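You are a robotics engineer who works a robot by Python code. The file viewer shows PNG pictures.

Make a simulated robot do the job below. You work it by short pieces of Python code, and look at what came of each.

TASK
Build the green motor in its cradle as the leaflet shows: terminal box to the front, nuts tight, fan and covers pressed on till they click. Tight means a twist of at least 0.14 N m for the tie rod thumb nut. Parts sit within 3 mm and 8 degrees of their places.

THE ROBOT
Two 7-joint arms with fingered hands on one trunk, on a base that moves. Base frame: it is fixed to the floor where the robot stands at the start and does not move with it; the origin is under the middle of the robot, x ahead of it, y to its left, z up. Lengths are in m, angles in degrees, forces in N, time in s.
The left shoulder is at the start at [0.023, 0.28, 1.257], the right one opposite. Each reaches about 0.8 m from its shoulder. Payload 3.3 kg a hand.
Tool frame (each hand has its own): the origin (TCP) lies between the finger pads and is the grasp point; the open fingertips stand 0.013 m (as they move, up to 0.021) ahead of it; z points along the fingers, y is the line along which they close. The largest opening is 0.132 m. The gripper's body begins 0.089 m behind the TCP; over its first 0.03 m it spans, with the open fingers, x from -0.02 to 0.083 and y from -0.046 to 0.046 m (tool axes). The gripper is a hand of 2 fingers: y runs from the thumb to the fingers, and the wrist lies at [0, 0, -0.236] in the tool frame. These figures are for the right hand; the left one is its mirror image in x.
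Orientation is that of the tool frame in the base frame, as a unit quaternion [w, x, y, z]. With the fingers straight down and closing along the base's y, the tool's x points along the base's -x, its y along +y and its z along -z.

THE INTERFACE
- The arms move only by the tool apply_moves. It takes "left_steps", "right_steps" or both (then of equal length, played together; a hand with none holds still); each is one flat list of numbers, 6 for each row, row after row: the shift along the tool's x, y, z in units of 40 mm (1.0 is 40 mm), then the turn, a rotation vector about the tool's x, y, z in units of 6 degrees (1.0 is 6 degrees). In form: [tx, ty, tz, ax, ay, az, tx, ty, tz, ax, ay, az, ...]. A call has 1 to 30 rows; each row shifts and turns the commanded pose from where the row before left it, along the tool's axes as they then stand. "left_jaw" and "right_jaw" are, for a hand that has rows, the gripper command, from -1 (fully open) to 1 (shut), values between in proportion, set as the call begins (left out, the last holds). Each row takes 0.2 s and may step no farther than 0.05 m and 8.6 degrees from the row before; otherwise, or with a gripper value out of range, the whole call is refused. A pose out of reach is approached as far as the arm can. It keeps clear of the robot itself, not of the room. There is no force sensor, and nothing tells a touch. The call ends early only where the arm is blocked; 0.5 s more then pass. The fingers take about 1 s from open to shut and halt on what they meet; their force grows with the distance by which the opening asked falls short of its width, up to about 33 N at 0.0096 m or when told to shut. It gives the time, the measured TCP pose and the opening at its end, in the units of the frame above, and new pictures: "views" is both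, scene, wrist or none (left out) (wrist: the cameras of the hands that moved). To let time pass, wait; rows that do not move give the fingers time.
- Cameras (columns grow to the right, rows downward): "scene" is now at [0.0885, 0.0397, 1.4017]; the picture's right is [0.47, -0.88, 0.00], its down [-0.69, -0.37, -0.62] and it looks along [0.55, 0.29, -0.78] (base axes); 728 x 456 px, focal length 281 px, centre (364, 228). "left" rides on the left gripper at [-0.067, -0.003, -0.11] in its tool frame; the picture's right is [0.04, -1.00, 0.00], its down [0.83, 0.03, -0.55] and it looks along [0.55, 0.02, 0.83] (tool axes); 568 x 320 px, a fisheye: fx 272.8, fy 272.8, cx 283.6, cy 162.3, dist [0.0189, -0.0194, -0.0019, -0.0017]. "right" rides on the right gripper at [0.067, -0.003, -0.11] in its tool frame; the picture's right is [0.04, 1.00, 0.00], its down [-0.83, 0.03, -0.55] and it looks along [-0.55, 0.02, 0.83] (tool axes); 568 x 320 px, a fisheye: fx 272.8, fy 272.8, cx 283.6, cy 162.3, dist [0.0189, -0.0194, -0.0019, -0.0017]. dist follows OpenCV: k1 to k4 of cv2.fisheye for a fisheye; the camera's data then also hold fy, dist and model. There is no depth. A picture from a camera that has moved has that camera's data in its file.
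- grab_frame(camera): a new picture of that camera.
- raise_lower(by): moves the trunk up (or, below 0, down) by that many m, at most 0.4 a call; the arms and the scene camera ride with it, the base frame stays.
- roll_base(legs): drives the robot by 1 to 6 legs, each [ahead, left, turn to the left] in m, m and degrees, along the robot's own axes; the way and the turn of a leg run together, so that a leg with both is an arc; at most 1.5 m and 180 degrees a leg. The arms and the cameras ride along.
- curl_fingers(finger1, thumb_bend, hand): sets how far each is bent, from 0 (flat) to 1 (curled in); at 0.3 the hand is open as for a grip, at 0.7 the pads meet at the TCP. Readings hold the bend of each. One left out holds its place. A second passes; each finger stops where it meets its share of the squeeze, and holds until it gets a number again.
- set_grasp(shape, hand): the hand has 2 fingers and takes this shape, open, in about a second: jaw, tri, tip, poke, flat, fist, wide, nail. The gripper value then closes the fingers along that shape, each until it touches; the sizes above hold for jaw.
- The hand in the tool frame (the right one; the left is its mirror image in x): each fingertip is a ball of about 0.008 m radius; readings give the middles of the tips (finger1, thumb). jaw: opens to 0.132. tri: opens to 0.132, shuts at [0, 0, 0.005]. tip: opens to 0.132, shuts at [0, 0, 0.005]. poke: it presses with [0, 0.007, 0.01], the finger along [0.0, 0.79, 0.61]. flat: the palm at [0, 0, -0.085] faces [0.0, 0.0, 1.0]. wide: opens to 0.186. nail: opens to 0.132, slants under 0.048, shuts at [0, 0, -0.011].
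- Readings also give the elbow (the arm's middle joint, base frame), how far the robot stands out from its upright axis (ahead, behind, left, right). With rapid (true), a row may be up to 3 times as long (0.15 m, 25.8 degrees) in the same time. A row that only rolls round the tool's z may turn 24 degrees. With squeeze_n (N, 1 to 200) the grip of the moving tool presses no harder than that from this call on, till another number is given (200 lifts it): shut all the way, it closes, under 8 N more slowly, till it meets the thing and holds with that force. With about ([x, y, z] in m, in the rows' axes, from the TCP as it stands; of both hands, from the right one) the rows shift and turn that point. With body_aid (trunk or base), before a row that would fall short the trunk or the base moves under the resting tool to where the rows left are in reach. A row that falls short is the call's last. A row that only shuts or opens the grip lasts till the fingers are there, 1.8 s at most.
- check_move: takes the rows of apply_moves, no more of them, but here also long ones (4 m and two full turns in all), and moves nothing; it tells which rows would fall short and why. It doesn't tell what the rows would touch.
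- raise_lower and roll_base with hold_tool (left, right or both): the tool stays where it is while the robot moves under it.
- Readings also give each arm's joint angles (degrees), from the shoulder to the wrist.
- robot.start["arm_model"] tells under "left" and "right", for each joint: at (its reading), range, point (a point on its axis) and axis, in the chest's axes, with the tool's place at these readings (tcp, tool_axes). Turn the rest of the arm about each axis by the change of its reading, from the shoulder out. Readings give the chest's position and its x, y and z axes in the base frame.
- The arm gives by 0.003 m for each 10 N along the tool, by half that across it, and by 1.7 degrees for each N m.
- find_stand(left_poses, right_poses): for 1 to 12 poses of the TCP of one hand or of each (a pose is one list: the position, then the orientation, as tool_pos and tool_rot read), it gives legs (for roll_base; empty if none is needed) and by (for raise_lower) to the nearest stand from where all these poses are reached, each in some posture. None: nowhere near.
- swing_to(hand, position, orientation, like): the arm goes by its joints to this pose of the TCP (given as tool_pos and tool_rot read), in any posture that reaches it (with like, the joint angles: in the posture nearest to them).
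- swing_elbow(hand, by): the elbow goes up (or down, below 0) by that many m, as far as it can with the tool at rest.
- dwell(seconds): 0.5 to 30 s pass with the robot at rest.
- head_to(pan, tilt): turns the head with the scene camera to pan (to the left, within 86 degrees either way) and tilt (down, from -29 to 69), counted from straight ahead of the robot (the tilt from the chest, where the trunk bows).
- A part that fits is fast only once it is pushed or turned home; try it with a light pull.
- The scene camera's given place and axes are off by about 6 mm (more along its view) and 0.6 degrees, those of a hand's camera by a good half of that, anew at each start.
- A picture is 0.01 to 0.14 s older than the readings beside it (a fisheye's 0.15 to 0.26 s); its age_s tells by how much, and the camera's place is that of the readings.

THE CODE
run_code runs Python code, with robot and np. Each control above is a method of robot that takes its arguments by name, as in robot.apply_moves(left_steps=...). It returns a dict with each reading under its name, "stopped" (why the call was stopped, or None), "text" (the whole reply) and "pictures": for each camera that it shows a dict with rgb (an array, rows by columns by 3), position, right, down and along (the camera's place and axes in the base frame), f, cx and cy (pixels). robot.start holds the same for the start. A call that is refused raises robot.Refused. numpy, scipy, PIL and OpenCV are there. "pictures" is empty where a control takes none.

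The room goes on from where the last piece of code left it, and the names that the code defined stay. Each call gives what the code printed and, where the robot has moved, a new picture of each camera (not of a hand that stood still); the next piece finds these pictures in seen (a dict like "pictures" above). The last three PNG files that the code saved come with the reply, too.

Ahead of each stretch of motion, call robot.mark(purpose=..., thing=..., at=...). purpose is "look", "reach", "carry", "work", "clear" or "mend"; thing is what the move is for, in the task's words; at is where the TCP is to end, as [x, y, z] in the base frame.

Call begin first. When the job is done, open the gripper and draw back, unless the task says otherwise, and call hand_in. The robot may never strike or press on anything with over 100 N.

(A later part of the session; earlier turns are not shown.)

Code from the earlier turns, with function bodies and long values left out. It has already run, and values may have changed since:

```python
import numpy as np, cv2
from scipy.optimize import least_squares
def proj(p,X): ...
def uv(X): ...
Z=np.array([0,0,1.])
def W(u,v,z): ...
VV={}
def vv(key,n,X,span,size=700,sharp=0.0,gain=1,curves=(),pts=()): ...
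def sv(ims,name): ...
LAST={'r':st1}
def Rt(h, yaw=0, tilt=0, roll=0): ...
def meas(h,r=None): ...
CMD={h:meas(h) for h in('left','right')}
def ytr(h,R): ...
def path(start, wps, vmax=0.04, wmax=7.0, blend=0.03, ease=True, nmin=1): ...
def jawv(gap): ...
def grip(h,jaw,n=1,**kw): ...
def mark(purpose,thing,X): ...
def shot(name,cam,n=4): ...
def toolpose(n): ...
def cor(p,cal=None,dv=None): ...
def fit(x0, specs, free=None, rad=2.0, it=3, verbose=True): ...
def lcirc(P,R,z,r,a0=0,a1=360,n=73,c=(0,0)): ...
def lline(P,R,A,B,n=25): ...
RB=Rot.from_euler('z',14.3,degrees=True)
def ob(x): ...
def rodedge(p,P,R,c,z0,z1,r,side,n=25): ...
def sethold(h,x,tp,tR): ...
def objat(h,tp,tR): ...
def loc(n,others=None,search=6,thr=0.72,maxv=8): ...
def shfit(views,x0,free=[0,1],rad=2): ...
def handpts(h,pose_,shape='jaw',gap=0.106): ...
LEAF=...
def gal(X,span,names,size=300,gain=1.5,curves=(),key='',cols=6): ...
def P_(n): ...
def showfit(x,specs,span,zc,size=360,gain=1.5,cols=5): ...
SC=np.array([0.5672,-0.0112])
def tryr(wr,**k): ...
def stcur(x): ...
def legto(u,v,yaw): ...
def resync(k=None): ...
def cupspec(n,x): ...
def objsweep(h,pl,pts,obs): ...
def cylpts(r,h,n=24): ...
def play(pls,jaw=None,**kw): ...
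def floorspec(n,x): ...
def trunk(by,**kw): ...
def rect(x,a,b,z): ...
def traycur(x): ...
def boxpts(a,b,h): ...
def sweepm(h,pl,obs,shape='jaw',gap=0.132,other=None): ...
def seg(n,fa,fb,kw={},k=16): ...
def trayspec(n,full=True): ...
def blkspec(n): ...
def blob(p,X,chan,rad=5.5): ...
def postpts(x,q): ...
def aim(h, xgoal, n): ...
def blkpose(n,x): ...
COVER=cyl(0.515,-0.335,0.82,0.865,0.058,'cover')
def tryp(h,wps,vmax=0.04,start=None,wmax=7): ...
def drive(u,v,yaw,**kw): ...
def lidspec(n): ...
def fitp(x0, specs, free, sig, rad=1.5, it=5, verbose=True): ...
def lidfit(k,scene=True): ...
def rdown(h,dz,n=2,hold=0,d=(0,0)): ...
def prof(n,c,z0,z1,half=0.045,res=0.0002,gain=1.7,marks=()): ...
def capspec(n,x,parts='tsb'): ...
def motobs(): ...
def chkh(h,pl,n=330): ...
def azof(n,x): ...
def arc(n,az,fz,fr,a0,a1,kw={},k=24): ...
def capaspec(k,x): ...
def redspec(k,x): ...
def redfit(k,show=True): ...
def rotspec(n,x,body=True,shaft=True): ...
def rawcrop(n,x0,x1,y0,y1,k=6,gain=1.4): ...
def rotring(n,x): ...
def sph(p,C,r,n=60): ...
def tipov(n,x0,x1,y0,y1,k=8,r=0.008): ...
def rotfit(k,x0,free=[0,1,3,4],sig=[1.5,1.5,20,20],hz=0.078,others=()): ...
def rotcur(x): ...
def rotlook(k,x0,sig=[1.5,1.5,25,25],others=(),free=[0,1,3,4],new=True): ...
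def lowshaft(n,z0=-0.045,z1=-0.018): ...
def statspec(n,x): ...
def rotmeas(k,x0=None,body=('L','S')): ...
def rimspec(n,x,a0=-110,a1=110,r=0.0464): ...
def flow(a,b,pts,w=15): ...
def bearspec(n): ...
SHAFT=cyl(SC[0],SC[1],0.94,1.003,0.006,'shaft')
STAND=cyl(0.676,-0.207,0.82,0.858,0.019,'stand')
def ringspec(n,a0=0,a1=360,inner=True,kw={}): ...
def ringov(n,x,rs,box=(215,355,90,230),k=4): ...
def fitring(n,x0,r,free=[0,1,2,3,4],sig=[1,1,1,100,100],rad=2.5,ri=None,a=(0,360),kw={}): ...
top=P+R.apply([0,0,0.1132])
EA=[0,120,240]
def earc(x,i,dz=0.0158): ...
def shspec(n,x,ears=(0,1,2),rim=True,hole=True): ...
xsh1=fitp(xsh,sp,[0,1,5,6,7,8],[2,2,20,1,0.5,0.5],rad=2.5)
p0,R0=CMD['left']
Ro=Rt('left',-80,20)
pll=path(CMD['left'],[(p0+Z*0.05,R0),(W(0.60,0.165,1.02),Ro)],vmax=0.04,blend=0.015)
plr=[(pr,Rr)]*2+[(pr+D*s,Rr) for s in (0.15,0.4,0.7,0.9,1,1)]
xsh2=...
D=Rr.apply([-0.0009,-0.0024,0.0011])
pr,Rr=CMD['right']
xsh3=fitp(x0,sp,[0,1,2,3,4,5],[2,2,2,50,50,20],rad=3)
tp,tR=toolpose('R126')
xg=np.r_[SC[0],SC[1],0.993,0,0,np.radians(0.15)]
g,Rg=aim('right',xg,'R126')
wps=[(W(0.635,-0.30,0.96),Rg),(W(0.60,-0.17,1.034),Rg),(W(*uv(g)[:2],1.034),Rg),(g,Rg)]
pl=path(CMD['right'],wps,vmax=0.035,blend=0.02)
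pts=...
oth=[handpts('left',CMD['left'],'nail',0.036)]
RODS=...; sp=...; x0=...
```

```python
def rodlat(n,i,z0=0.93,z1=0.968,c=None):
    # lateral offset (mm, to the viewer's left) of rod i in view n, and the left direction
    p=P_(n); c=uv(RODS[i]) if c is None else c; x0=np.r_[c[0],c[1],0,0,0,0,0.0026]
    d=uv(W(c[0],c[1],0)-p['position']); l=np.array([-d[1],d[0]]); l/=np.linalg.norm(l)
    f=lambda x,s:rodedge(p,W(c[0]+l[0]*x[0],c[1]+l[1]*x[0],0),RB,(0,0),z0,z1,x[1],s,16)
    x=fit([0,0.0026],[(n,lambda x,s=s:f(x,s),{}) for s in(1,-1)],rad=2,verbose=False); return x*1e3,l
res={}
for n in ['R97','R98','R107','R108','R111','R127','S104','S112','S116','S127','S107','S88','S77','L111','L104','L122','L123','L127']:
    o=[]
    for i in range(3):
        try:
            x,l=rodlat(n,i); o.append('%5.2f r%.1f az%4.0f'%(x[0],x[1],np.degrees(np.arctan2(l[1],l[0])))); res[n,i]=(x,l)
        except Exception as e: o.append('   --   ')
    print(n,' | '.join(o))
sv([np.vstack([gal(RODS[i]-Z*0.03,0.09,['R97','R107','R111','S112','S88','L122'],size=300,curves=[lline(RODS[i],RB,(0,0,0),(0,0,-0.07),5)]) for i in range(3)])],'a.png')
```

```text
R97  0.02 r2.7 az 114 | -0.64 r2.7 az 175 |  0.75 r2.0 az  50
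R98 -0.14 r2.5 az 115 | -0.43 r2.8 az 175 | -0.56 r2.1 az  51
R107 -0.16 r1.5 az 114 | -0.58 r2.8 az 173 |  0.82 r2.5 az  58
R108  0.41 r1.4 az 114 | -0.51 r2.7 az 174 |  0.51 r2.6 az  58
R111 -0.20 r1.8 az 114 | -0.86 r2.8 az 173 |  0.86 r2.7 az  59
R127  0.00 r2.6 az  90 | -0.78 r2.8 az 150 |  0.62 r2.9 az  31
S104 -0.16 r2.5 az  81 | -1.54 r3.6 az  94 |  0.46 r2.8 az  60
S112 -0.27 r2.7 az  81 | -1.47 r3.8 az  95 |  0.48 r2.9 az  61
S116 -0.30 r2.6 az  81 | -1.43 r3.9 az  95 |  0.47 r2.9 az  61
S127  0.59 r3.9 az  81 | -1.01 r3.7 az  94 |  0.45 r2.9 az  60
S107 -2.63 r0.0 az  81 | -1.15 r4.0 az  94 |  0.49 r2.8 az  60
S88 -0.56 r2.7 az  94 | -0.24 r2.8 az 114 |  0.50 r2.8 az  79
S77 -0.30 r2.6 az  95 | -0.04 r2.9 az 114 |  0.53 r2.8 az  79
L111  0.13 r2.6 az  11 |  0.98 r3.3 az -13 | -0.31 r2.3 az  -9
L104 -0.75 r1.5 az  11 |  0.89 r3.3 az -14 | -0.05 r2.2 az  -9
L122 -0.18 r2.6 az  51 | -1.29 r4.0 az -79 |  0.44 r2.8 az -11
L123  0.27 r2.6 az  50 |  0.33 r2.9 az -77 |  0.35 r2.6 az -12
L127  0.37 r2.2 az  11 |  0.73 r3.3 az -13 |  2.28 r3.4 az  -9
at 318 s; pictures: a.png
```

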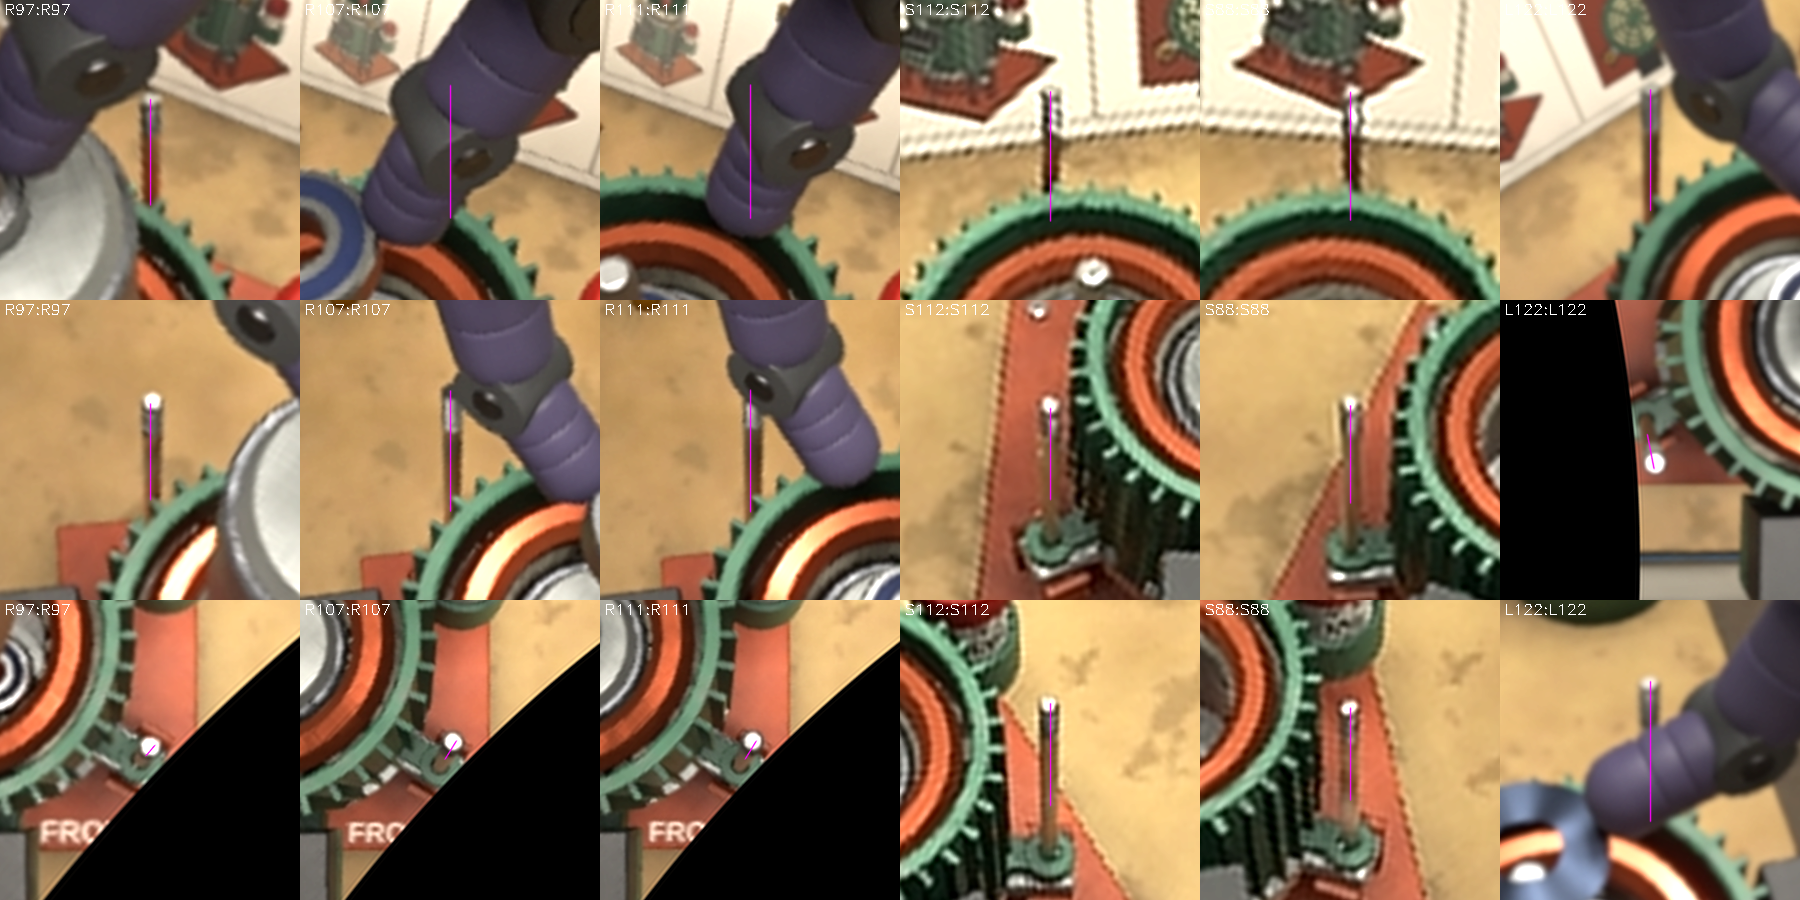

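```python
RC=np.array([0.5677,-0.0112]); RODS=[W(RC[0]+0.07*np.cos(np.radians(a)),RC[1]+0.07*np.sin(np.radians(a)),0.988) for a in EA]
shot('R128','right',8); loc('R128'); shot('S128','scene',8); loc('S128')
print(flow('R127','R128',[(215,45),(345,45),(490,43),(130,145),(160,87),(283,155)]))
x0=np.r_[objat('right',*toolpose('R128')),xsh3[6:]]
sp=shspec('R128',x0); xsh4=fitp(x0,sp,[0,1,2,3,4,5],[1,1,1,20,20,20],rad=2)
sps=shspec('S128',x0,ears=(1,2),rim=False); fitp(xsh4,sps,[0,1,5],[2,2,5],rad=2)
for i in (1,2): print(i,rodlat('R128',i),rodlat('S128',i))
```

```text
R128 matches [('R127', 611), ('S77', 491), ('S127', 468), ('S61', 456), ('S55', 452), ('S122', 443), ('S56', 441), ('S117', 438)]
S55 R128 80 0.39 | S56 R128 80 0.38 | S61 R128 80 0.39 | S77 R128 80 0.37 | S117 R128 80 0.40 | S122 R128 80 0.35 | R127 R128 80 0.09 | S127 R128 80 0.31 | 
R128 [ 2.  -1.1 -0.3] [ 0.01 -0.04  0.04] | 
tool [ 0.5667 -0.0081  1.0115] [ 0.9  -0.31  0.12]
S128 matches [('S127', 960), ('S107', 785), ('S98', 772), ('S122', 769), ('S112', 757), ('S116', 752), ('S117', 737), ('S96', 712)]
S96 S128 80 0.15 | S98 S128 80 0.11 | S107 S128 80 0.11 | S112 S128 80 0.18 | S116 S128 80 0.15 | S117 S128 80 0.16 | S122 S128 80 0.17 | S127 S128 80 0.05 | 
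S128 [-0.   0.2  0.1] [-0.01 -0.01  0.01] | 
[[-0.03 -0.07]
 [ 0.01  0.  ]
 [ 0.04  0.03]
 [-0.18  0.06]
 [ 0.07 -0.02]
 [-0.08 -0.08]]
fit [ 0.5679 -0.009   0.9945] deg [-0.27  0.8   0.07] [0.0559 0.0039 0.0073] sd [0.05 0.04 0.08 2.66 1.54 1.24] n [17, 20, 19, 24, 20, 20, 19] med [-0.23, 0.16, 0.08, 0.14, -0.04, 0.17, 0.13]
fit [ 0.5684 -0.0107  0.9945] deg [-0.27  0.8  -0.01] [0.0559 0.0039 0.0073] sd [0.15 0.14 2.52] n [20, 20, 24] med [-0.16, -0.2, -0.06]
1 (array([-0.3297,  2.8414]), array([-0.8594,  0.5113])) (array([-1.027 ,  3.6964]), array([-0.0694,  0.9976]))
2 (array([0.2527, 2.8796]), array([0.8535, 0.5211])) (array([0.1436, 2.8475]), array([0.4961, 0.8682]))
at 318 s; pictures: none, as the robot has not moved
```

```python
pr,Rr=CMD['right']; D=W(-0.0006,-0.0004,-0.007)
play({'right':[(pr+D*s,Rr) for s in (0.5,1,1,1)]})
def shmeas(k,x0,left=True):
    n='R%d'%k; shot(n,'right',8); loc(n); shot('S%d'%k,'scene',8); loc('S%d'%k)
    if left: shot('L%d'%k,'left',10); loc('L%d'%k)
    x0=np.r_[objat('right',*toolpose(n)),xsh3[6:]]
    x=fitp(x0,shspec(n,x0),[0,1,2,3,4,5],[1,1,1,20,20,20],rad=2); sethold('right',x,*toolpose(n))
    fitp(x,shspec('S%d'%k,x,ears=(1,2),rim=False),[0,1,5],[2,2,5],rad=2)
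    ims=[]
    for i in range(3):
        print(i,uv(earc(x,i,0.004)[0]-RODS[i])*1e3)
        cv=[lcirc(*earc(x,i),0,0.0088),lcirc(*earc(x,i),-0.0118,0.0088),lcirc(RODS[i],RB,0,0.0025),lcirc(RODS[i],RB,-0.02,0.0025)]
        ims.append(gal(RODS[i]-Z*0.002,0.06,[n]+(['L%d'%k] if left else [])+['S%d'%k],size=330,curves=cv))
    for i in (1,2): print(i,rodlat(n,i,0.92,0.95)[0])
    sv([np.vstack(ims)],'a.png'); return x
sethold('right',xsh4,*toolpose('R128'))
xsh5=shmeas(129,xsh4)
```

```text
right t 318.5 stop None uvz [ 0.5665 -0.0106  1.0035] ytr [ 0.99 -0.36  0.07] err mm [0.5 0.1 0.6] deg [ 0.12 -0.03 -0.01] gap 0.104 tips [[0.0004, 0.0589, 0.0048], [-0.0008, -0.0619, 0.0043]] q [116.2, -9.8, -106.2, 95.7, -66.8, 23.0, 105.9]
R129 matches [('R128', 516), ('R127', 516), ('S77', 511), ('S61', 485), ('S128', 475), ('S127', 473), ('S55', 469), ('S117', 468)]
S55 R129 80 0.50 | S61 R129 80 0.48 | S77 R129 80 0.36 | S117 R129 80 0.44 | R127 R129 80 0.19 | S127 R129 80 0.30 | R128 R129 80 0.20 | S128 R129 80 0.31 | 
R129 [ 0.4  0.4 -0.6] [-0.02 -0.08  0.06] | 
tool [ 0.5669 -0.0103  1.0038] [ 0.87 -0.31  0.12]
S129 matches [('S128', 958), ('S127', 953), ('S107', 784), ('S98', 769), ('S122', 769), ('S112', 756), ('S116', 754), ('S117', 739)]
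S98 S129 80 0.10 | S107 S129 80 0.10 | S112 S129 80 0.18 | S116 S129 80 0.15 | S117 S129 80 0.21 | S122 S129 80 0.18 | S127 S129 80 0.07 | S128 S129 80 0.07 | 
S129 [0.1 0.  0.1] [-0.02 -0.02  0.01] | 
L129 matches [('L127', 100), ('L95', 98), ('L107', 98), ('L97', 97), ('L88', 97), ('L104', 97), ('L92', 96), ('L108', 96)]
L88 L129 80 0.39 | L92 L129 80 0.38 | L95 L129 80 0.37 | L97 L129 80 0.24 | L104 L129 80 0.25 | L107 L129 80 0.29 | L108 L129 80 0.26 | L127 L129 80 0.11 | 
L129 [-0.3 -0.7 -1.6] [-0.18  0.06  0.09] | 
tool [0.5989 0.1685 1.0213] [-79.95  20.28   0.09]
fit [ 0.5681 -0.0112  0.9868] deg [-0.28  0.83  0.01] [0.0559 0.0039 0.0073] sd [0.06 0.04 0.08 2.67 1.61 1.3 ] n [17, 20, 20, 24, 19, 20, 19] med [-0.26, 0.15, 0.17, 0.2, 0.06, 0.1, 0.11]
fit [ 0.5678 -0.0115  0.9868] deg [-0.28  0.83  0.05] [0.0559 0.0039 0.0073] sd [0.14 0.14 2.39] n [20, 17, 24] med [-0.04, -0.17, -0.05]
0 [0.6788 0.0187 1.7899]
1 [0.3728 0.1692 3.0157]
2 [ 0.4069 -0.1757  3.6175]
1 [-0.2947  2.8166]
2 [0.2083 2.8815]
at 319 s; pictures: scene, right, a.png
```

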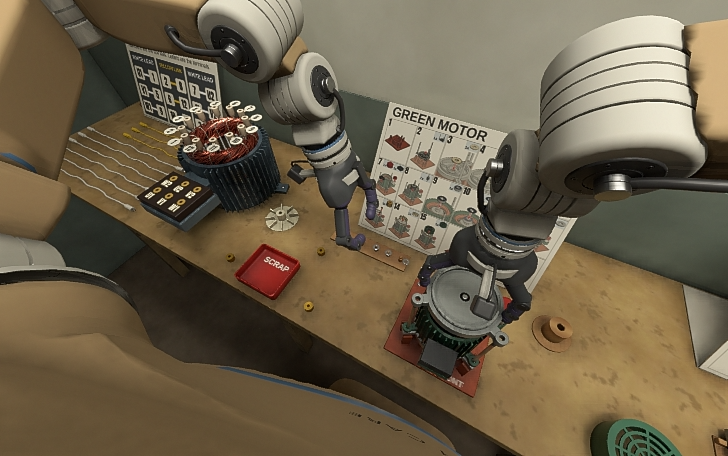

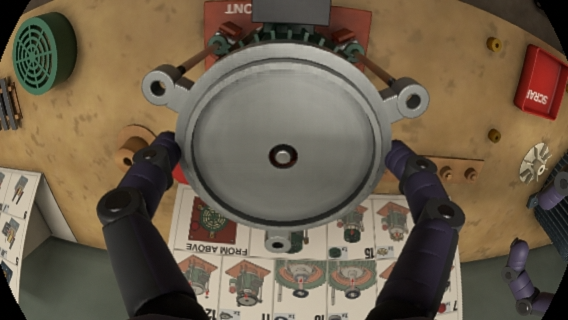

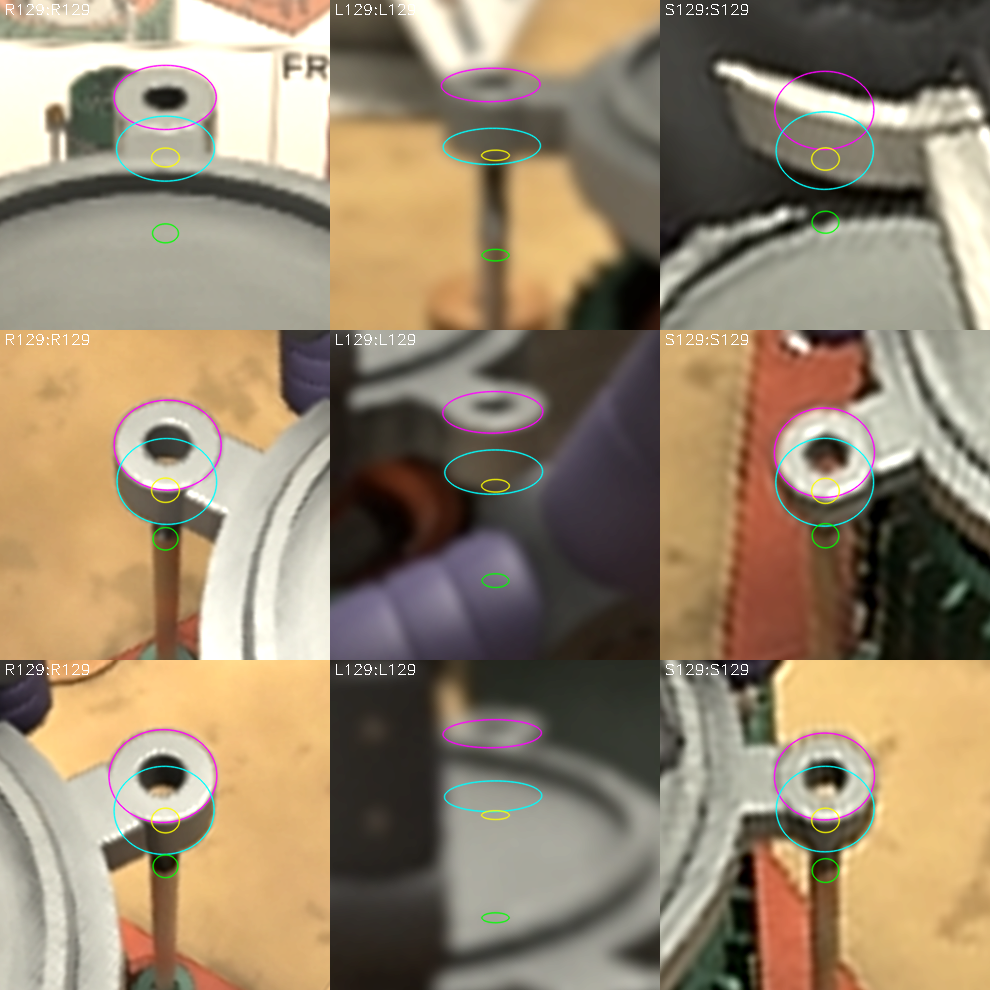

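```python
pr,Rr=CMD['right']; D=W(-0.0001,0.0,-0.0245)
play({'right':[(pr+D*s,Rr) for s in (0.12,0.3,0.5,0.7,0.85,1,1)]})
xsh6=shmeas(130,xsh5)
```

```text
right t 320.4 stop None uvz [ 0.563  -0.0156  0.9766] ytr [-0.17 -0.78  1.64] err mm [-2.9 -5.  -1.8] deg [1.67 0.41 1.15] gap 0.0671 tips [[0.0007, 0.0312, 0.0018], [0.0, -0.0566, 0.0037]] q [112.7, -11.4, -108.8, 94.5, -66.5, 20.7, 106.5]
R130 matches [('S127', 344), ('R128', 344), ('R127', 342), ('S128', 340), ('S129', 337), ('R74', 247), ('S88', 232), ('R73', 229)]
R73 R130 80 0.43 | R74 R130 80 0.32 | S88 R130 80 0.29 | R127 R130 80 0.26 | S127 R130 80 0.23 | R128 R130 80 0.24 | S128 R130 80 0.23 | S129 R130 80 0.25 | 
R130 [ 0.   0.6 -0.8] [0.1  0.18 0.32] | 
tool [ 0.563  -0.0152  0.9773] [-0.26 -0.75  1.46]
S130 matches [('S129', 958), ('S128', 944), ('S127', 943), ('S107', 786), ('S122', 782), ('S98', 773), ('S116', 771), ('S112', 769)]
S98 S130 80 0.16 | S107 S130 80 0.15 | S112 S130 80 0.15 | S116 S130 80 0.11 | S122 S130 80 0.18 | S127 S130 80 0.14 | S128 S130 80 0.15 | S129 S130 80 0.14 | 
S130 [ 0.1 -0.1  0.3] [-0.02 -0.01  0.01] | 
L130 matches [('L129', 103), ('L127', 99), ('L104', 99), ('L111', 98), ('L107', 98), ('L98', 97), ('L97', 97), ('L95', 97)]
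L95 L130 80 0.41 | L97 L130 80 0.33 | L98 L130 80 0.31 | L104 L130 80 0.31 | L107 L130 80 0.32 | L111 L130 80 0.31 | L127 L130 80 0.17 | L129 L130 80 0.18 | 
L130 [-0.  -0.7 -1.6] [-0.22  0.02  0.03] | 
tool [0.5991 0.1681 1.0215] [-79.92  20.23   0.02]
fit [ 0.5637 -0.0164  0.9585] deg [-3.87  2.82 -1.18] [0.0559 0.0039 0.0073] sd [0.11 0.06 0.11 3.86 3.47 1.55] n [0, 11, 3, 0, 8, 15, 5] med [None, -0.19, -0.02, None, -0.17, 0.09, -0.14]
fit [ 0.5624 -0.0156  0.9585] deg [-3.87  2.82 -1.34] [0.0559 0.0039 0.0073] sd [0.18 0.19 2.63] n [19, 13, 16] med [-0.11, -0.08, 0.17]
0 [ -3.6908  -6.4496 -28.8218]
1 [ -2.6959  -4.0929 -27.9475]
2 [ -4.9931  -4.1327 -19.6299]
1 [-0.6895  2.8   ]
2 [0.6447 2.0336]
at 321 s; pictures: scene, right, a.png
```

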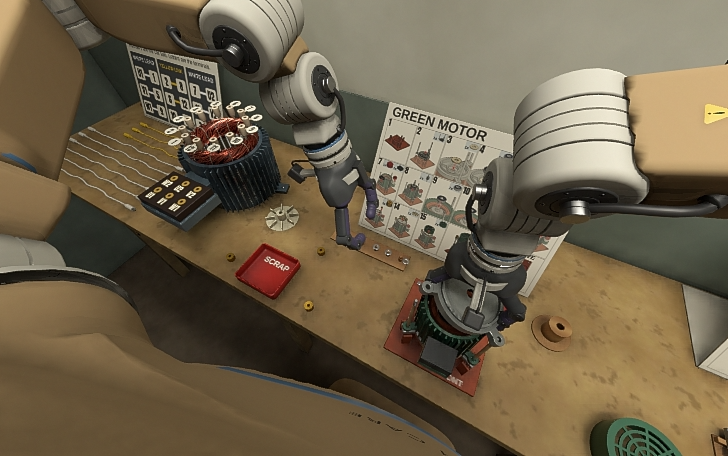

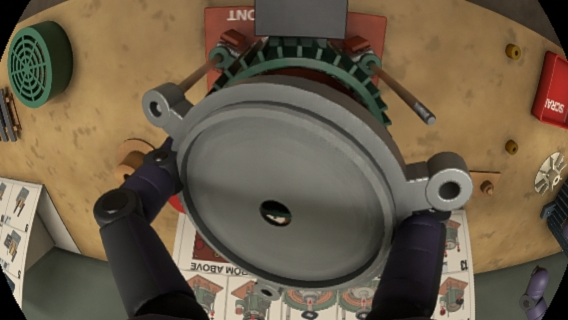

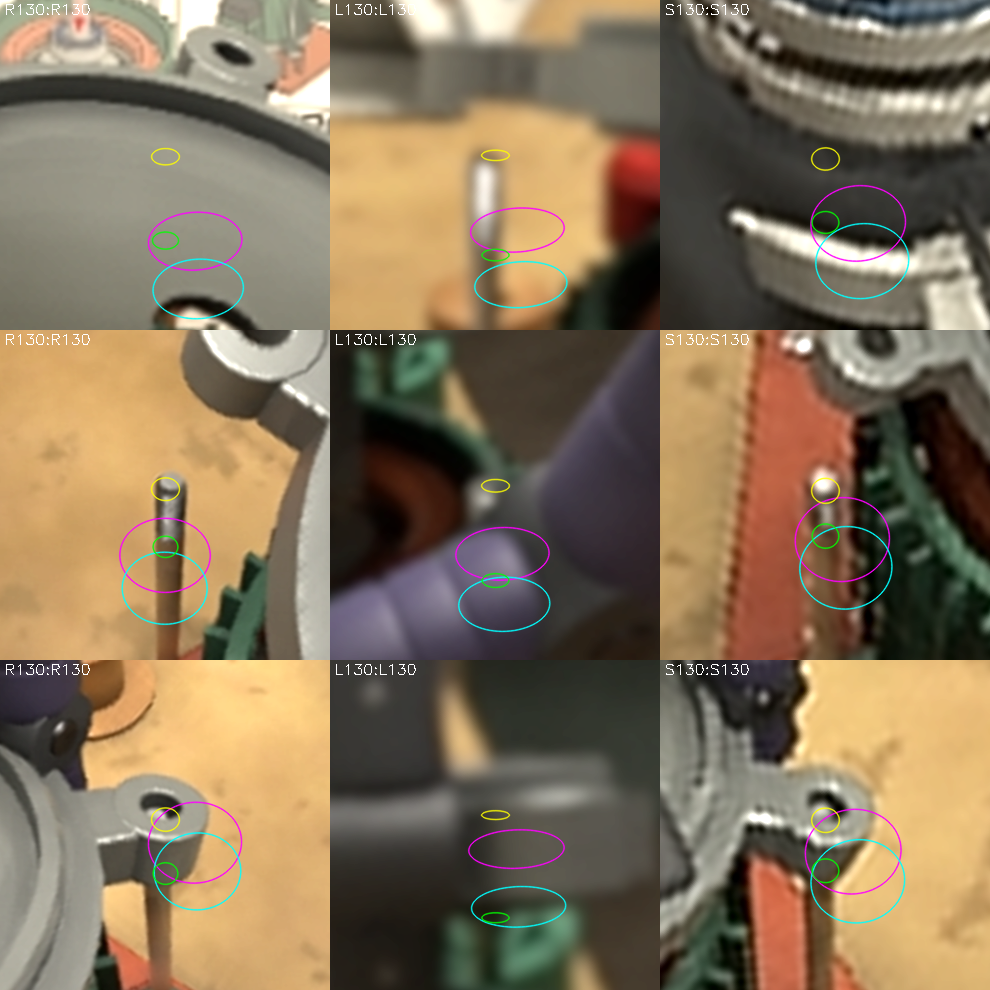

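```python
X=W(SC[0],SC[1],0.98)
sv([gal(X,0.22,['R130','S130'],size=850,gain=1.6)],'a.png')
sv([gal(X,0.2,['L130','L129'],size=850,gain=2.0)],'b.png')
print(LAST['r']['text'])
```

```text
t: 320.4
left_tool_pos: [0.5398, 0.31, 1.0199]
left_tool_rot: [0.094, 0.828, -0.533, 0.146]
left_finger_gap: 0.0365
left_shape: nail
left_bend: [0.63, 0.47]
left_fingertips: [[0.0002, 0.0268, -0.0102], [0.0, -0.0265, -0.0104]]
left_joint angles: [114.3, 42.9, -108.2, 123.8, -58.4, 12.5, 4.0]
left_elbow: [0.3658, 0.5585, 1.3406]
right_tool_pos: [0.5494, 0.1239, 0.9766]
right_tool_rot: [-0.005, -0.123, 0.992, -0.015]
right_finger_gap: 0.0671
right_shape: jaw
right_bend: [0.57, 0.45]
right_fingertips: [[0.0007, 0.0312, 0.0018], [0.0, -0.0566, 0.0037]]
right_joint angles: [112.7, -11.4, -108.8, 94.5, -66.5, 20.7, 106.5]
right_elbow: [0.5728, -0.0634, 1.3506]
right joints allow a turn about the tool's z of: [70.0, -90.0]
trunk travel left (down, up): [-0.536, 0.225]
robot x, y, heading: [0.2485, 0.0555, 14.5]
stands out: [0.417, 0.307, 0.527, 0.341]
chest position: [0.2527, 0.0583, 1.2534]
chest axes: [[0.9684, 0.2489, -0.0147], [-0.2489, 0.9685, -0.0006], [0.0141, 0.0043, 0.9999]]
head pan, tilt: [27.8, 51.4]
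at 321 s; pictures: a.png, b.png
```

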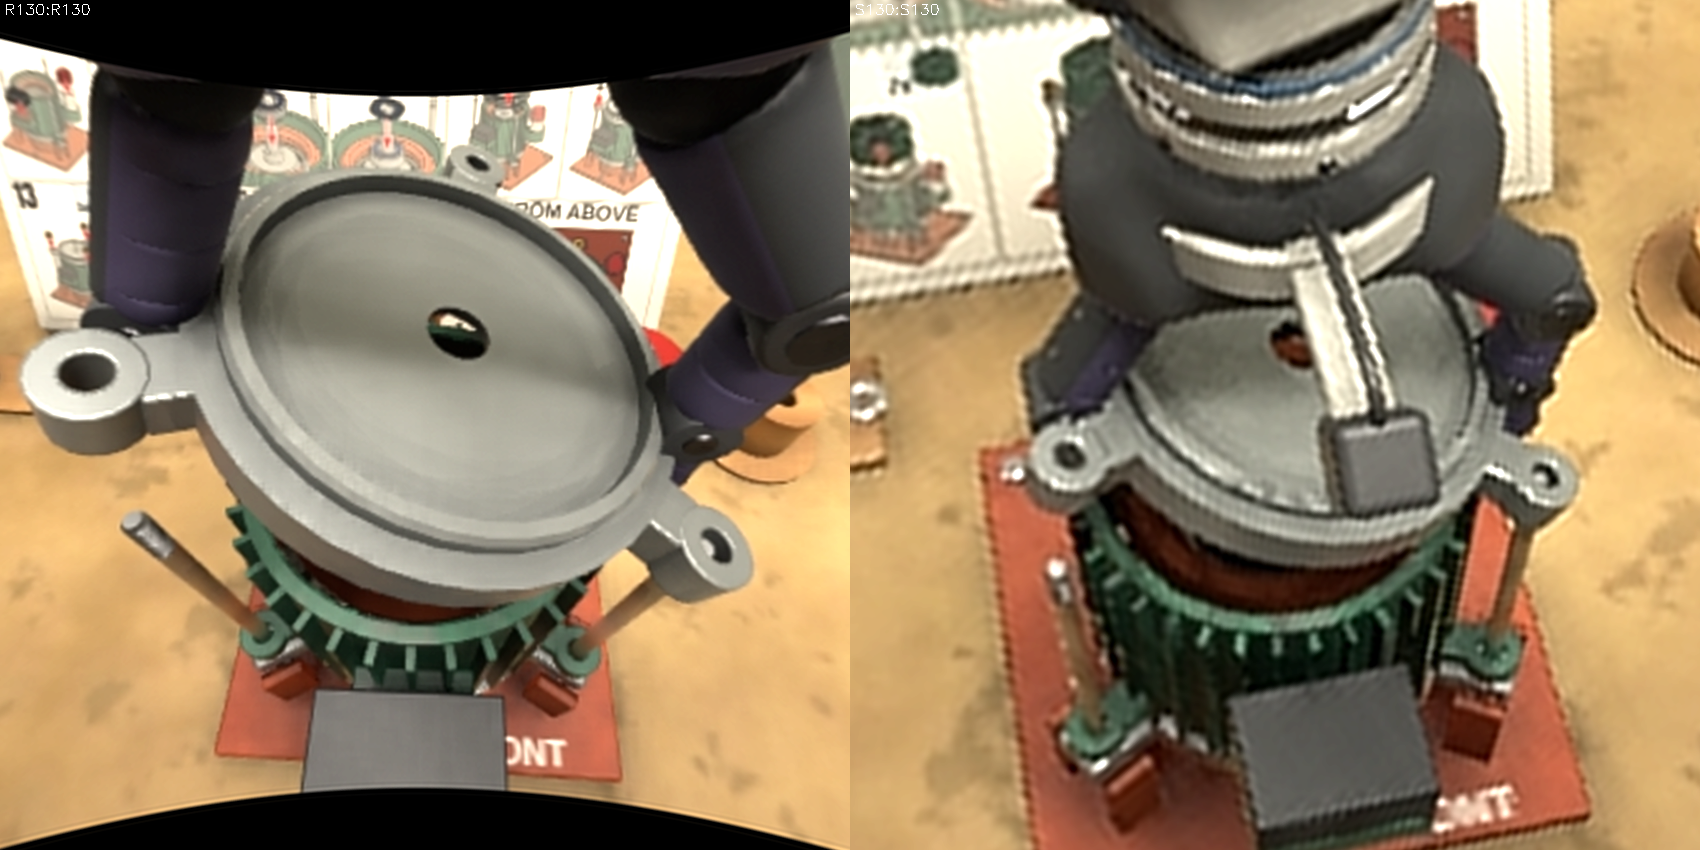

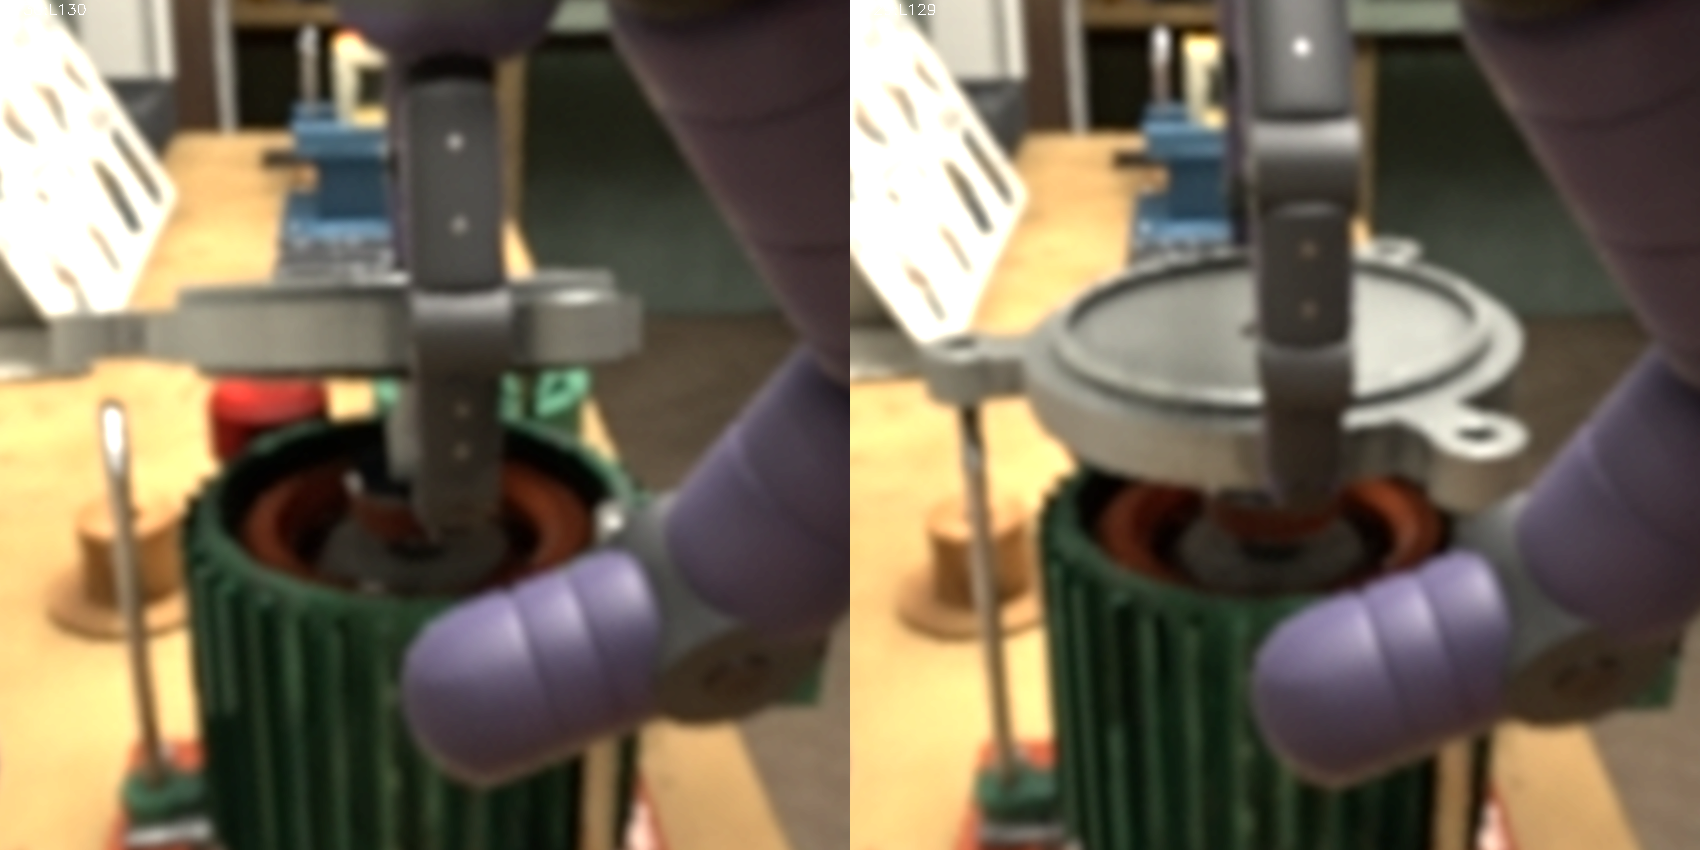

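```python
gal(X,0.22,['R130','S130'],size=850,gain=1.6,key='m')
obs=[('mR130',477,162,0),('mR130',87,372,1),('mR130',714,547,2),('mS130',220,456,1),('mS130',696,477,2)]
def rs(d):
    x=np.r_[d,xsh3[6:]]; o=[]
    for k,a,b,i in obs: o+=list(proj(VV[k],earc(x,i)[0]).ravel()-[a,b])
    o+=list(proj(VV['mR130'],ob(x)[0]+ob(x)[1].apply([0,0,0.0158])).ravel()-[458,333]); return np.array(o)
s=least_squares(rs,[0.567,-0.012,0.99,0.4,0,0]); print(np.round(s.fun,1)); x0=np.r_[s.x,xsh3[6:]]
sp=shspec('R130',x0)+shspec('S130',x0,ears=(1,2),rim=False,hole=False); xm=fitp(x0,sp,[0,1,2,3,4,5],[1,1,1,20,20,20],rad=2)
for i in range(3): print(i,'top',uv(earc(xm,i)[0]-RODS[i])*1e3,'bottom',uv(earc(xm,i,0.004)[0]-RODS[i])*1e3)
Pm,Rm=ob(xm); print('shaft top in shield frame',Rm.inv().apply(top-Pm)*1e3)
tp,tR=toolpose('R130')
for s_ in(1,-1):
    print('rim',s_,[np.round(tR.inv().apply(Pm+Rm.apply([0,s_*0.0559,z])-tp)*1e3,1) for z in(0.004,0.0158)])
p=cor('S129'); fe=[W(SC[0]+a,SC[1]+b,c) for a,b,c in [(-0.085,-0.085,0.826),(-0.085,0.085,0.826),(0.075,0.075,0.828),(-0.078,0.02,0.9455),(-0.078,-0.02,0.9455),(-0.035,0.0606,0.878),(-0.035,-0.0606,0.878)]]
px=[tuple(proj(p,f).ravel()) for f in fe]; print(np.round(px)); print(flow('S129','S130',px,w=11)); print(flow('S129','S130',[(270,265),(550,330),(630,440),(280,215)],w=21))
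sv([showfit(xm,sp,0.2,0.015,size=700,cols=2)],'a.png')
```

```text
[ 0.1 -0.  -0.3  1.   0.6 -0.1  0.2 -1.4 -1.3 -0.1  0.4  0.4]
fit [ 0.5739 -0.0131  0.9928] deg [18.81 -0.07 -4.11] [0.0559 0.0039 0.0073] sd [0.06 0.04 0.06 1.68 1.26 1.36] n [20, 20, 19, 24, 7, 20, 12, 20, 16] med [-0.66, 0.01, -0.25, -0.03, 0.1, 0.11, 0.05, -0.29, -0.17]
0 top [  6.235  -11.7766  18.2124] bottom [ 6.2484 -7.9728  7.0423]
1 top [10.5558 -7.826  40.0805] bottom [10.5692 -4.0222 28.9104]
2 top [ 1.8544 -1.3836  0.9769] bottom [  1.8678   2.4202 -10.1933]
shaft top in shield frame [-6.1261  4.8821  9.0338]
rim 1 [array([-14.2,  52.7, -38.8]), array([-14.1,  48.6, -49.9])]
rim -1 [array([ -7.1, -51.9,  -0.1]), array([ -7. , -56. , -11.1])]
[[471. 403.]
 [382. 353.]
 [418. 287.]
 [426. 350.]
 [452. 363.]
 [407. 327.]
 [473. 360.]]
[[ -0.15  -0.88]
 [  0.27  -0.52]
 [-18.43  73.32]
 [ -0.14  -1.47]
 [ -0.09  -1.41]
 [  0.29  -1.14]
 [ -0.03  -1.39]]
[[ 0.29 -0.38]
 [-0.39 -0.6 ]
 [-0.54 -1.19]
 [ 0.11 -0.19]]
at 321 s; pictures: a.png
```

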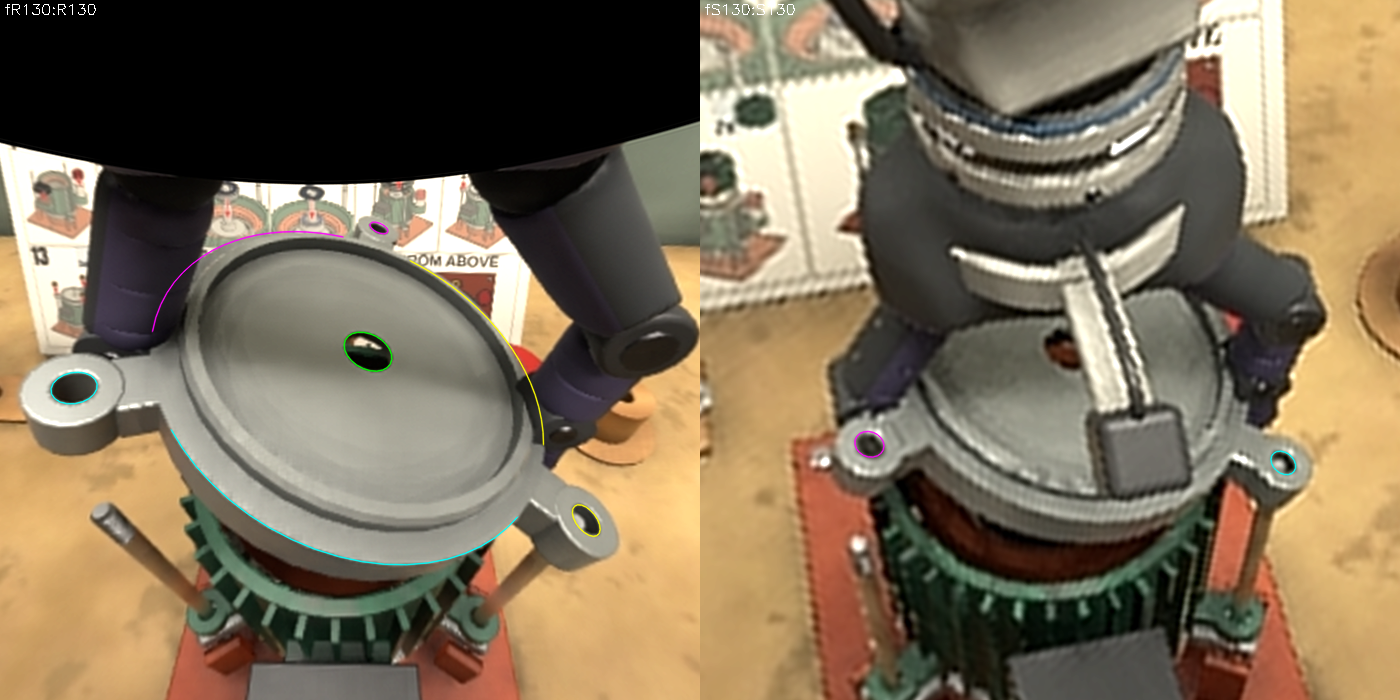

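```python
mark('mend','top shield',CMD['right'][0])
r=grip('right',1,3,squeeze_n=3)
def shmeas2(k,x0,sig=[3,3,3,60,60,60],rad=3,show=True):
    n='R%d'%k; shot(n,'right',8); loc(n); shot('S%d'%k,'scene',8); loc('S%d'%k); shot('L%d'%k,'left',10); loc('L%d'%k)
    return shfit(k,x0,sig,rad)
def shfit(k,x0,sig=[3,3,3,60,60,60],rad=3):
    n='R%d'%k
    sp=shspec(n,x0); x=fitp(x0,sp,[0,1,2,3,4,5],sig,rad=rad,it=7)
    for i in range(3): print(i,'bottom',np.round(uv(earc(x,i,0.004)[0]-RODS[i])*1e3,1))
    Pm,Rm=ob(x); print('shaft top in shield frame',np.round(Rm.inv().apply(top-Pm)*1e3,1)); tp,tR=toolpose(n)
    for s_ in(1,-1): print('rim',s_,[np.round(tR.inv().apply(Pm+Rm.apply([0,s_*0.0559,z])-tp)*1e3,1) for z in(0.004,0.0158)])
    cv=[s[1](x) for s in sp]
    sv([vv('m'+n,n,X,0.2,size=620,gain=1.5,curves=cv),vv('mS%d'%k,'S%d'%k,X,0.2,size=620,gain=1.5,curves=cv[:4]),vv('mL%d'%k,'L%d'%k,X,0.2,size=620,gain=1.8)],'a.png'); return x
xm1=shmeas2(131,xm)
```

```text
right t 321.6 stop None uvz [ 0.5642 -0.0157  0.9793] ytr [ 0.06 -0.6   1.08] err mm [-1.7 -5.1  0.9] deg [1.12 0.22 0.92] gap 0.0722 tips [[0.0004, 0.0386, 0.0035], [0.0, -0.0566, 0.0037]] q [112.8, -11.0, -108.6, 94.8, -66.3, 20.5, 106.3]
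R131 matches [('R129', 324), ('S129', 255), ('S130', 254), ('S127', 252), ('S128', 251), ('R70', 222), ('R75', 218), ('R72', 218)]
R70 R131 80 0.35 | R72 R131 80 0.35 | R75 R131 80 0.34 | S127 R131 80 0.27 | S128 R131 80 0.25 | R129 R131 80 0.24 | S129 R131 80 0.25 | S130 R131 80 0.24 | 
R131 [ 0.8 -0.6 -0.7] [ 0.12 -0.33 -0.02] | 
tool [ 0.5631 -0.0151  0.9793] [-0.1  -0.72  1.36]
S131 matches [('S130', 982), ('S129', 958), ('S128', 949), ('S127', 945), ('S107', 791), ('S122', 780), ('S98', 771), ('S112', 769)]
S98 S131 80 0.19 | S107 S131 80 0.13 | S112 S131 80 0.18 | S122 S131 80 0.16 | S127 S131 80 0.19 | S128 S131 80 0.16 | S129 S131 80 0.18 | S130 S131 80 0.09 | 
S131 [-0.   0.1  0.1] [-0.01 -0.01  0.02] | 
L131 matches [('L130', 103), ('L111', 102), ('L107', 101), ('L98', 99), ('L129', 98), ('L104', 97), ('L96', 96), ('L108', 96)]
L96 L131 80 0.38 | L98 L131 80 0.32 | L104 L131 80 0.32 | L107 L131 80 0.35 | L108 L131 80 0.36 | L111 L131 80 0.35 | L129 L131 80 0.21 | L130 L131 80 0.14 | 
L131 [ 0.3  1.2 -1.9] [-0.15  0.06  0.05] | 
tool [0.5986 0.1676 1.0219] [-79.93  20.16   0.09]
fit [ 0.571  -0.0121  0.9936] deg [20.12  1.7  -1.93] [0.0559 0.0039 0.0073] sd [0.06 0.05 0.07 2.07 1.22 1.44] n [16, 20, 17, 24, 9, 20, 15] med [-0.2, -0.03, -0.27, 0.15, -0.14, 0.27, -0.2]
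0 bottom [ 3.5 -4.1  6.5]
1 bottom [ 5.7 -4.9 31.6]
2 bottom [  1.    2.2 -10.1]
shaft top in shield frame [-3.3  4.2  8.4]
rim 1 [array([ -9.6,  53.3, -38.6]), array([ -9.8,  48.9, -49.6])]
rim -1 [array([ -5.9, -50.7,   2.2]), array([ -6.2, -55.1,  -8.7])]
at 322 s; pictures: scene, right, a.png
```

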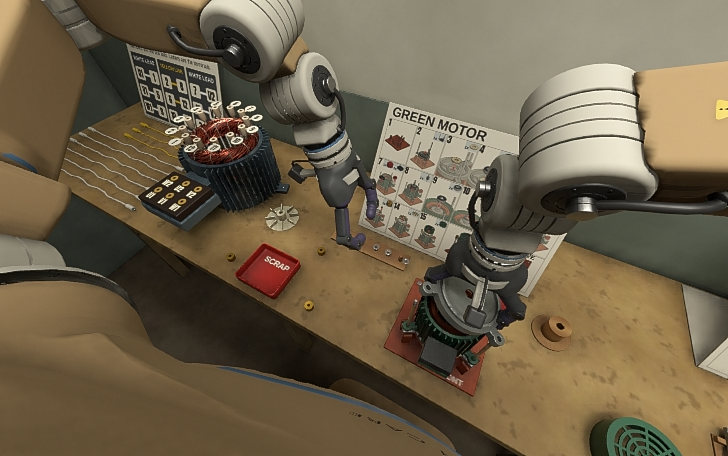

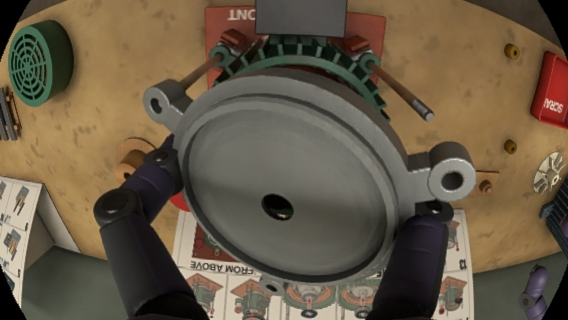

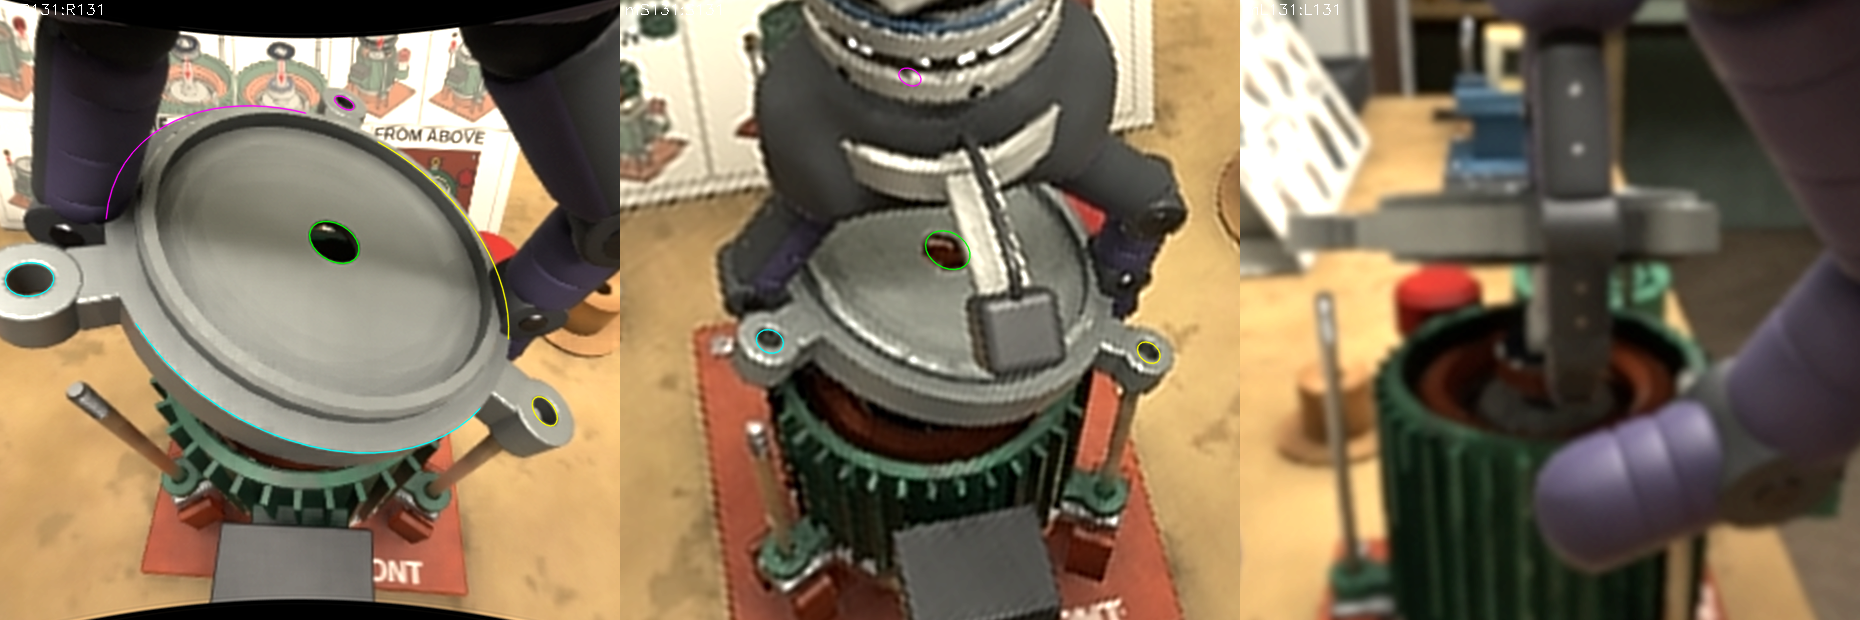

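```python
pr,Rr=CMD['right']; D=W(-0.004,-0.002,0)
play({'right':[(pr+D*0.5,Rr),(pr+D,Rr)]},{'right':jawv(0.082)})
play({'right':[(pr+D,Rr)]*3},{'right':jawv(0.092)})
xm2=shmeas2(132,xm1)
```

```text
right t 322.5 stop None uvz [ 0.5625 -0.0126  0.9782] ytr [ 0.87 -0.26  0.2 ] err mm [ 0.6  0.  -0.2] deg [ 0.24 -0.13  0.1 ] gap 0.0797 tips [[0.0007, 0.0454, 0.0044], [-0.0007, -0.0619, 0.003]] q [112.8, -10.1, -107.9, 96.8, -65.8, 19.1, 106.9]
right t 323.5 stop None uvz [ 0.5615 -0.0127  0.979 ] ytr [ 0.76 -0.26  0.2 ] err mm [-0.5  0.   0.6] deg [ 0.24 -0.13  0.22] gap 0.0948 tips [[0.0002, 0.0548, 0.005], [0.0, -0.0574, 0.0049]] q [112.7, -10.0, -107.9, 96.9, -65.8, 19.1, 107.0]
R132 matches [('S77', 533), ('S61', 489), ('R127', 488), ('S55', 487), ('R129', 487), ('R128', 487), ('S122', 478), ('S117', 472)]
S55 R132 80 0.43 | S61 R132 80 0.43 | S77 R132 80 0.41 | S117 R132 80 0.40 | S122 R132 80 0.41 | R127 R132 80 0.21 | R128 R132 80 0.18 | R129 R132 80 0.19 | 
R132 [-0.1 -0.2  0.2] [0.02 0.06 0.02] | 
tool [ 0.5614 -0.0131  0.9785] [ 0.66 -0.35  0.12]
S132 matches [('S130', 978), ('S131', 977), ('S129', 963), ('S128', 948), ('S127', 945), ('S107', 787), ('S122', 786), ('S98', 773)]
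S98 S132 80 0.15 | S107 S132 80 0.11 | S122 S132 80 0.18 | S127 S132 80 0.12 | S128 S132 80 0.12 | S129 S132 80 0.12 | S130 S132 80 0.11 | S131 S132 80 0.13 | 
S132 [0.2 0.  0.2] [-0.02 -0.01  0.01] | 
L132 matches [('L130', 108), ('L129', 101), ('L131', 98), ('L111', 98), ('L95', 97), ('L107', 97), ('L104', 97), ('L97', 96)]
L95 L132 80 0.38 | L97 L132 80 0.27 | L104 L132 80 0.27 | L107 L132 80 0.28 | L111 L132 80 0.26 | L129 L132 80 0.15 | L130 L132 80 0.14 | L131 L132 80 0.17 | 
L132 [ 0.2 -0.1 -2.6] [-0.14  0.05  0.08] | 
tool [0.5987 0.1685 1.0217] [-79.96  20.24   0.1 ]
fit [ 0.5735 -0.0119  0.9919] deg [18.87  0.58 -3.02] [0.0559 0.0039 0.0073] sd [0.08 0.06 0.07 2.3  1.33 1.53] n [15, 9, 17, 3, 12, 10, 11] med [0.28, 0.02, -0.22, -0.21, -0.04, 0.05, 0.21]
0 bottom [ 6.  -5.4  5.7]
1 bottom [ 9.1 -3.5 28.2]
2 bottom [  2.5   2.9 -11. ]
shaft top in shield frame [-5.7  4.2 10.2]
rim 1 [array([-15.6,  52.4, -35.3]), array([-15.6,  48.6, -46.5])]
rim -1 [array([ -8.5, -53.1,   1. ]), array([ -8.5, -56.9, -10.2])]
at 337 s; pictures: scene, right, a.png
```

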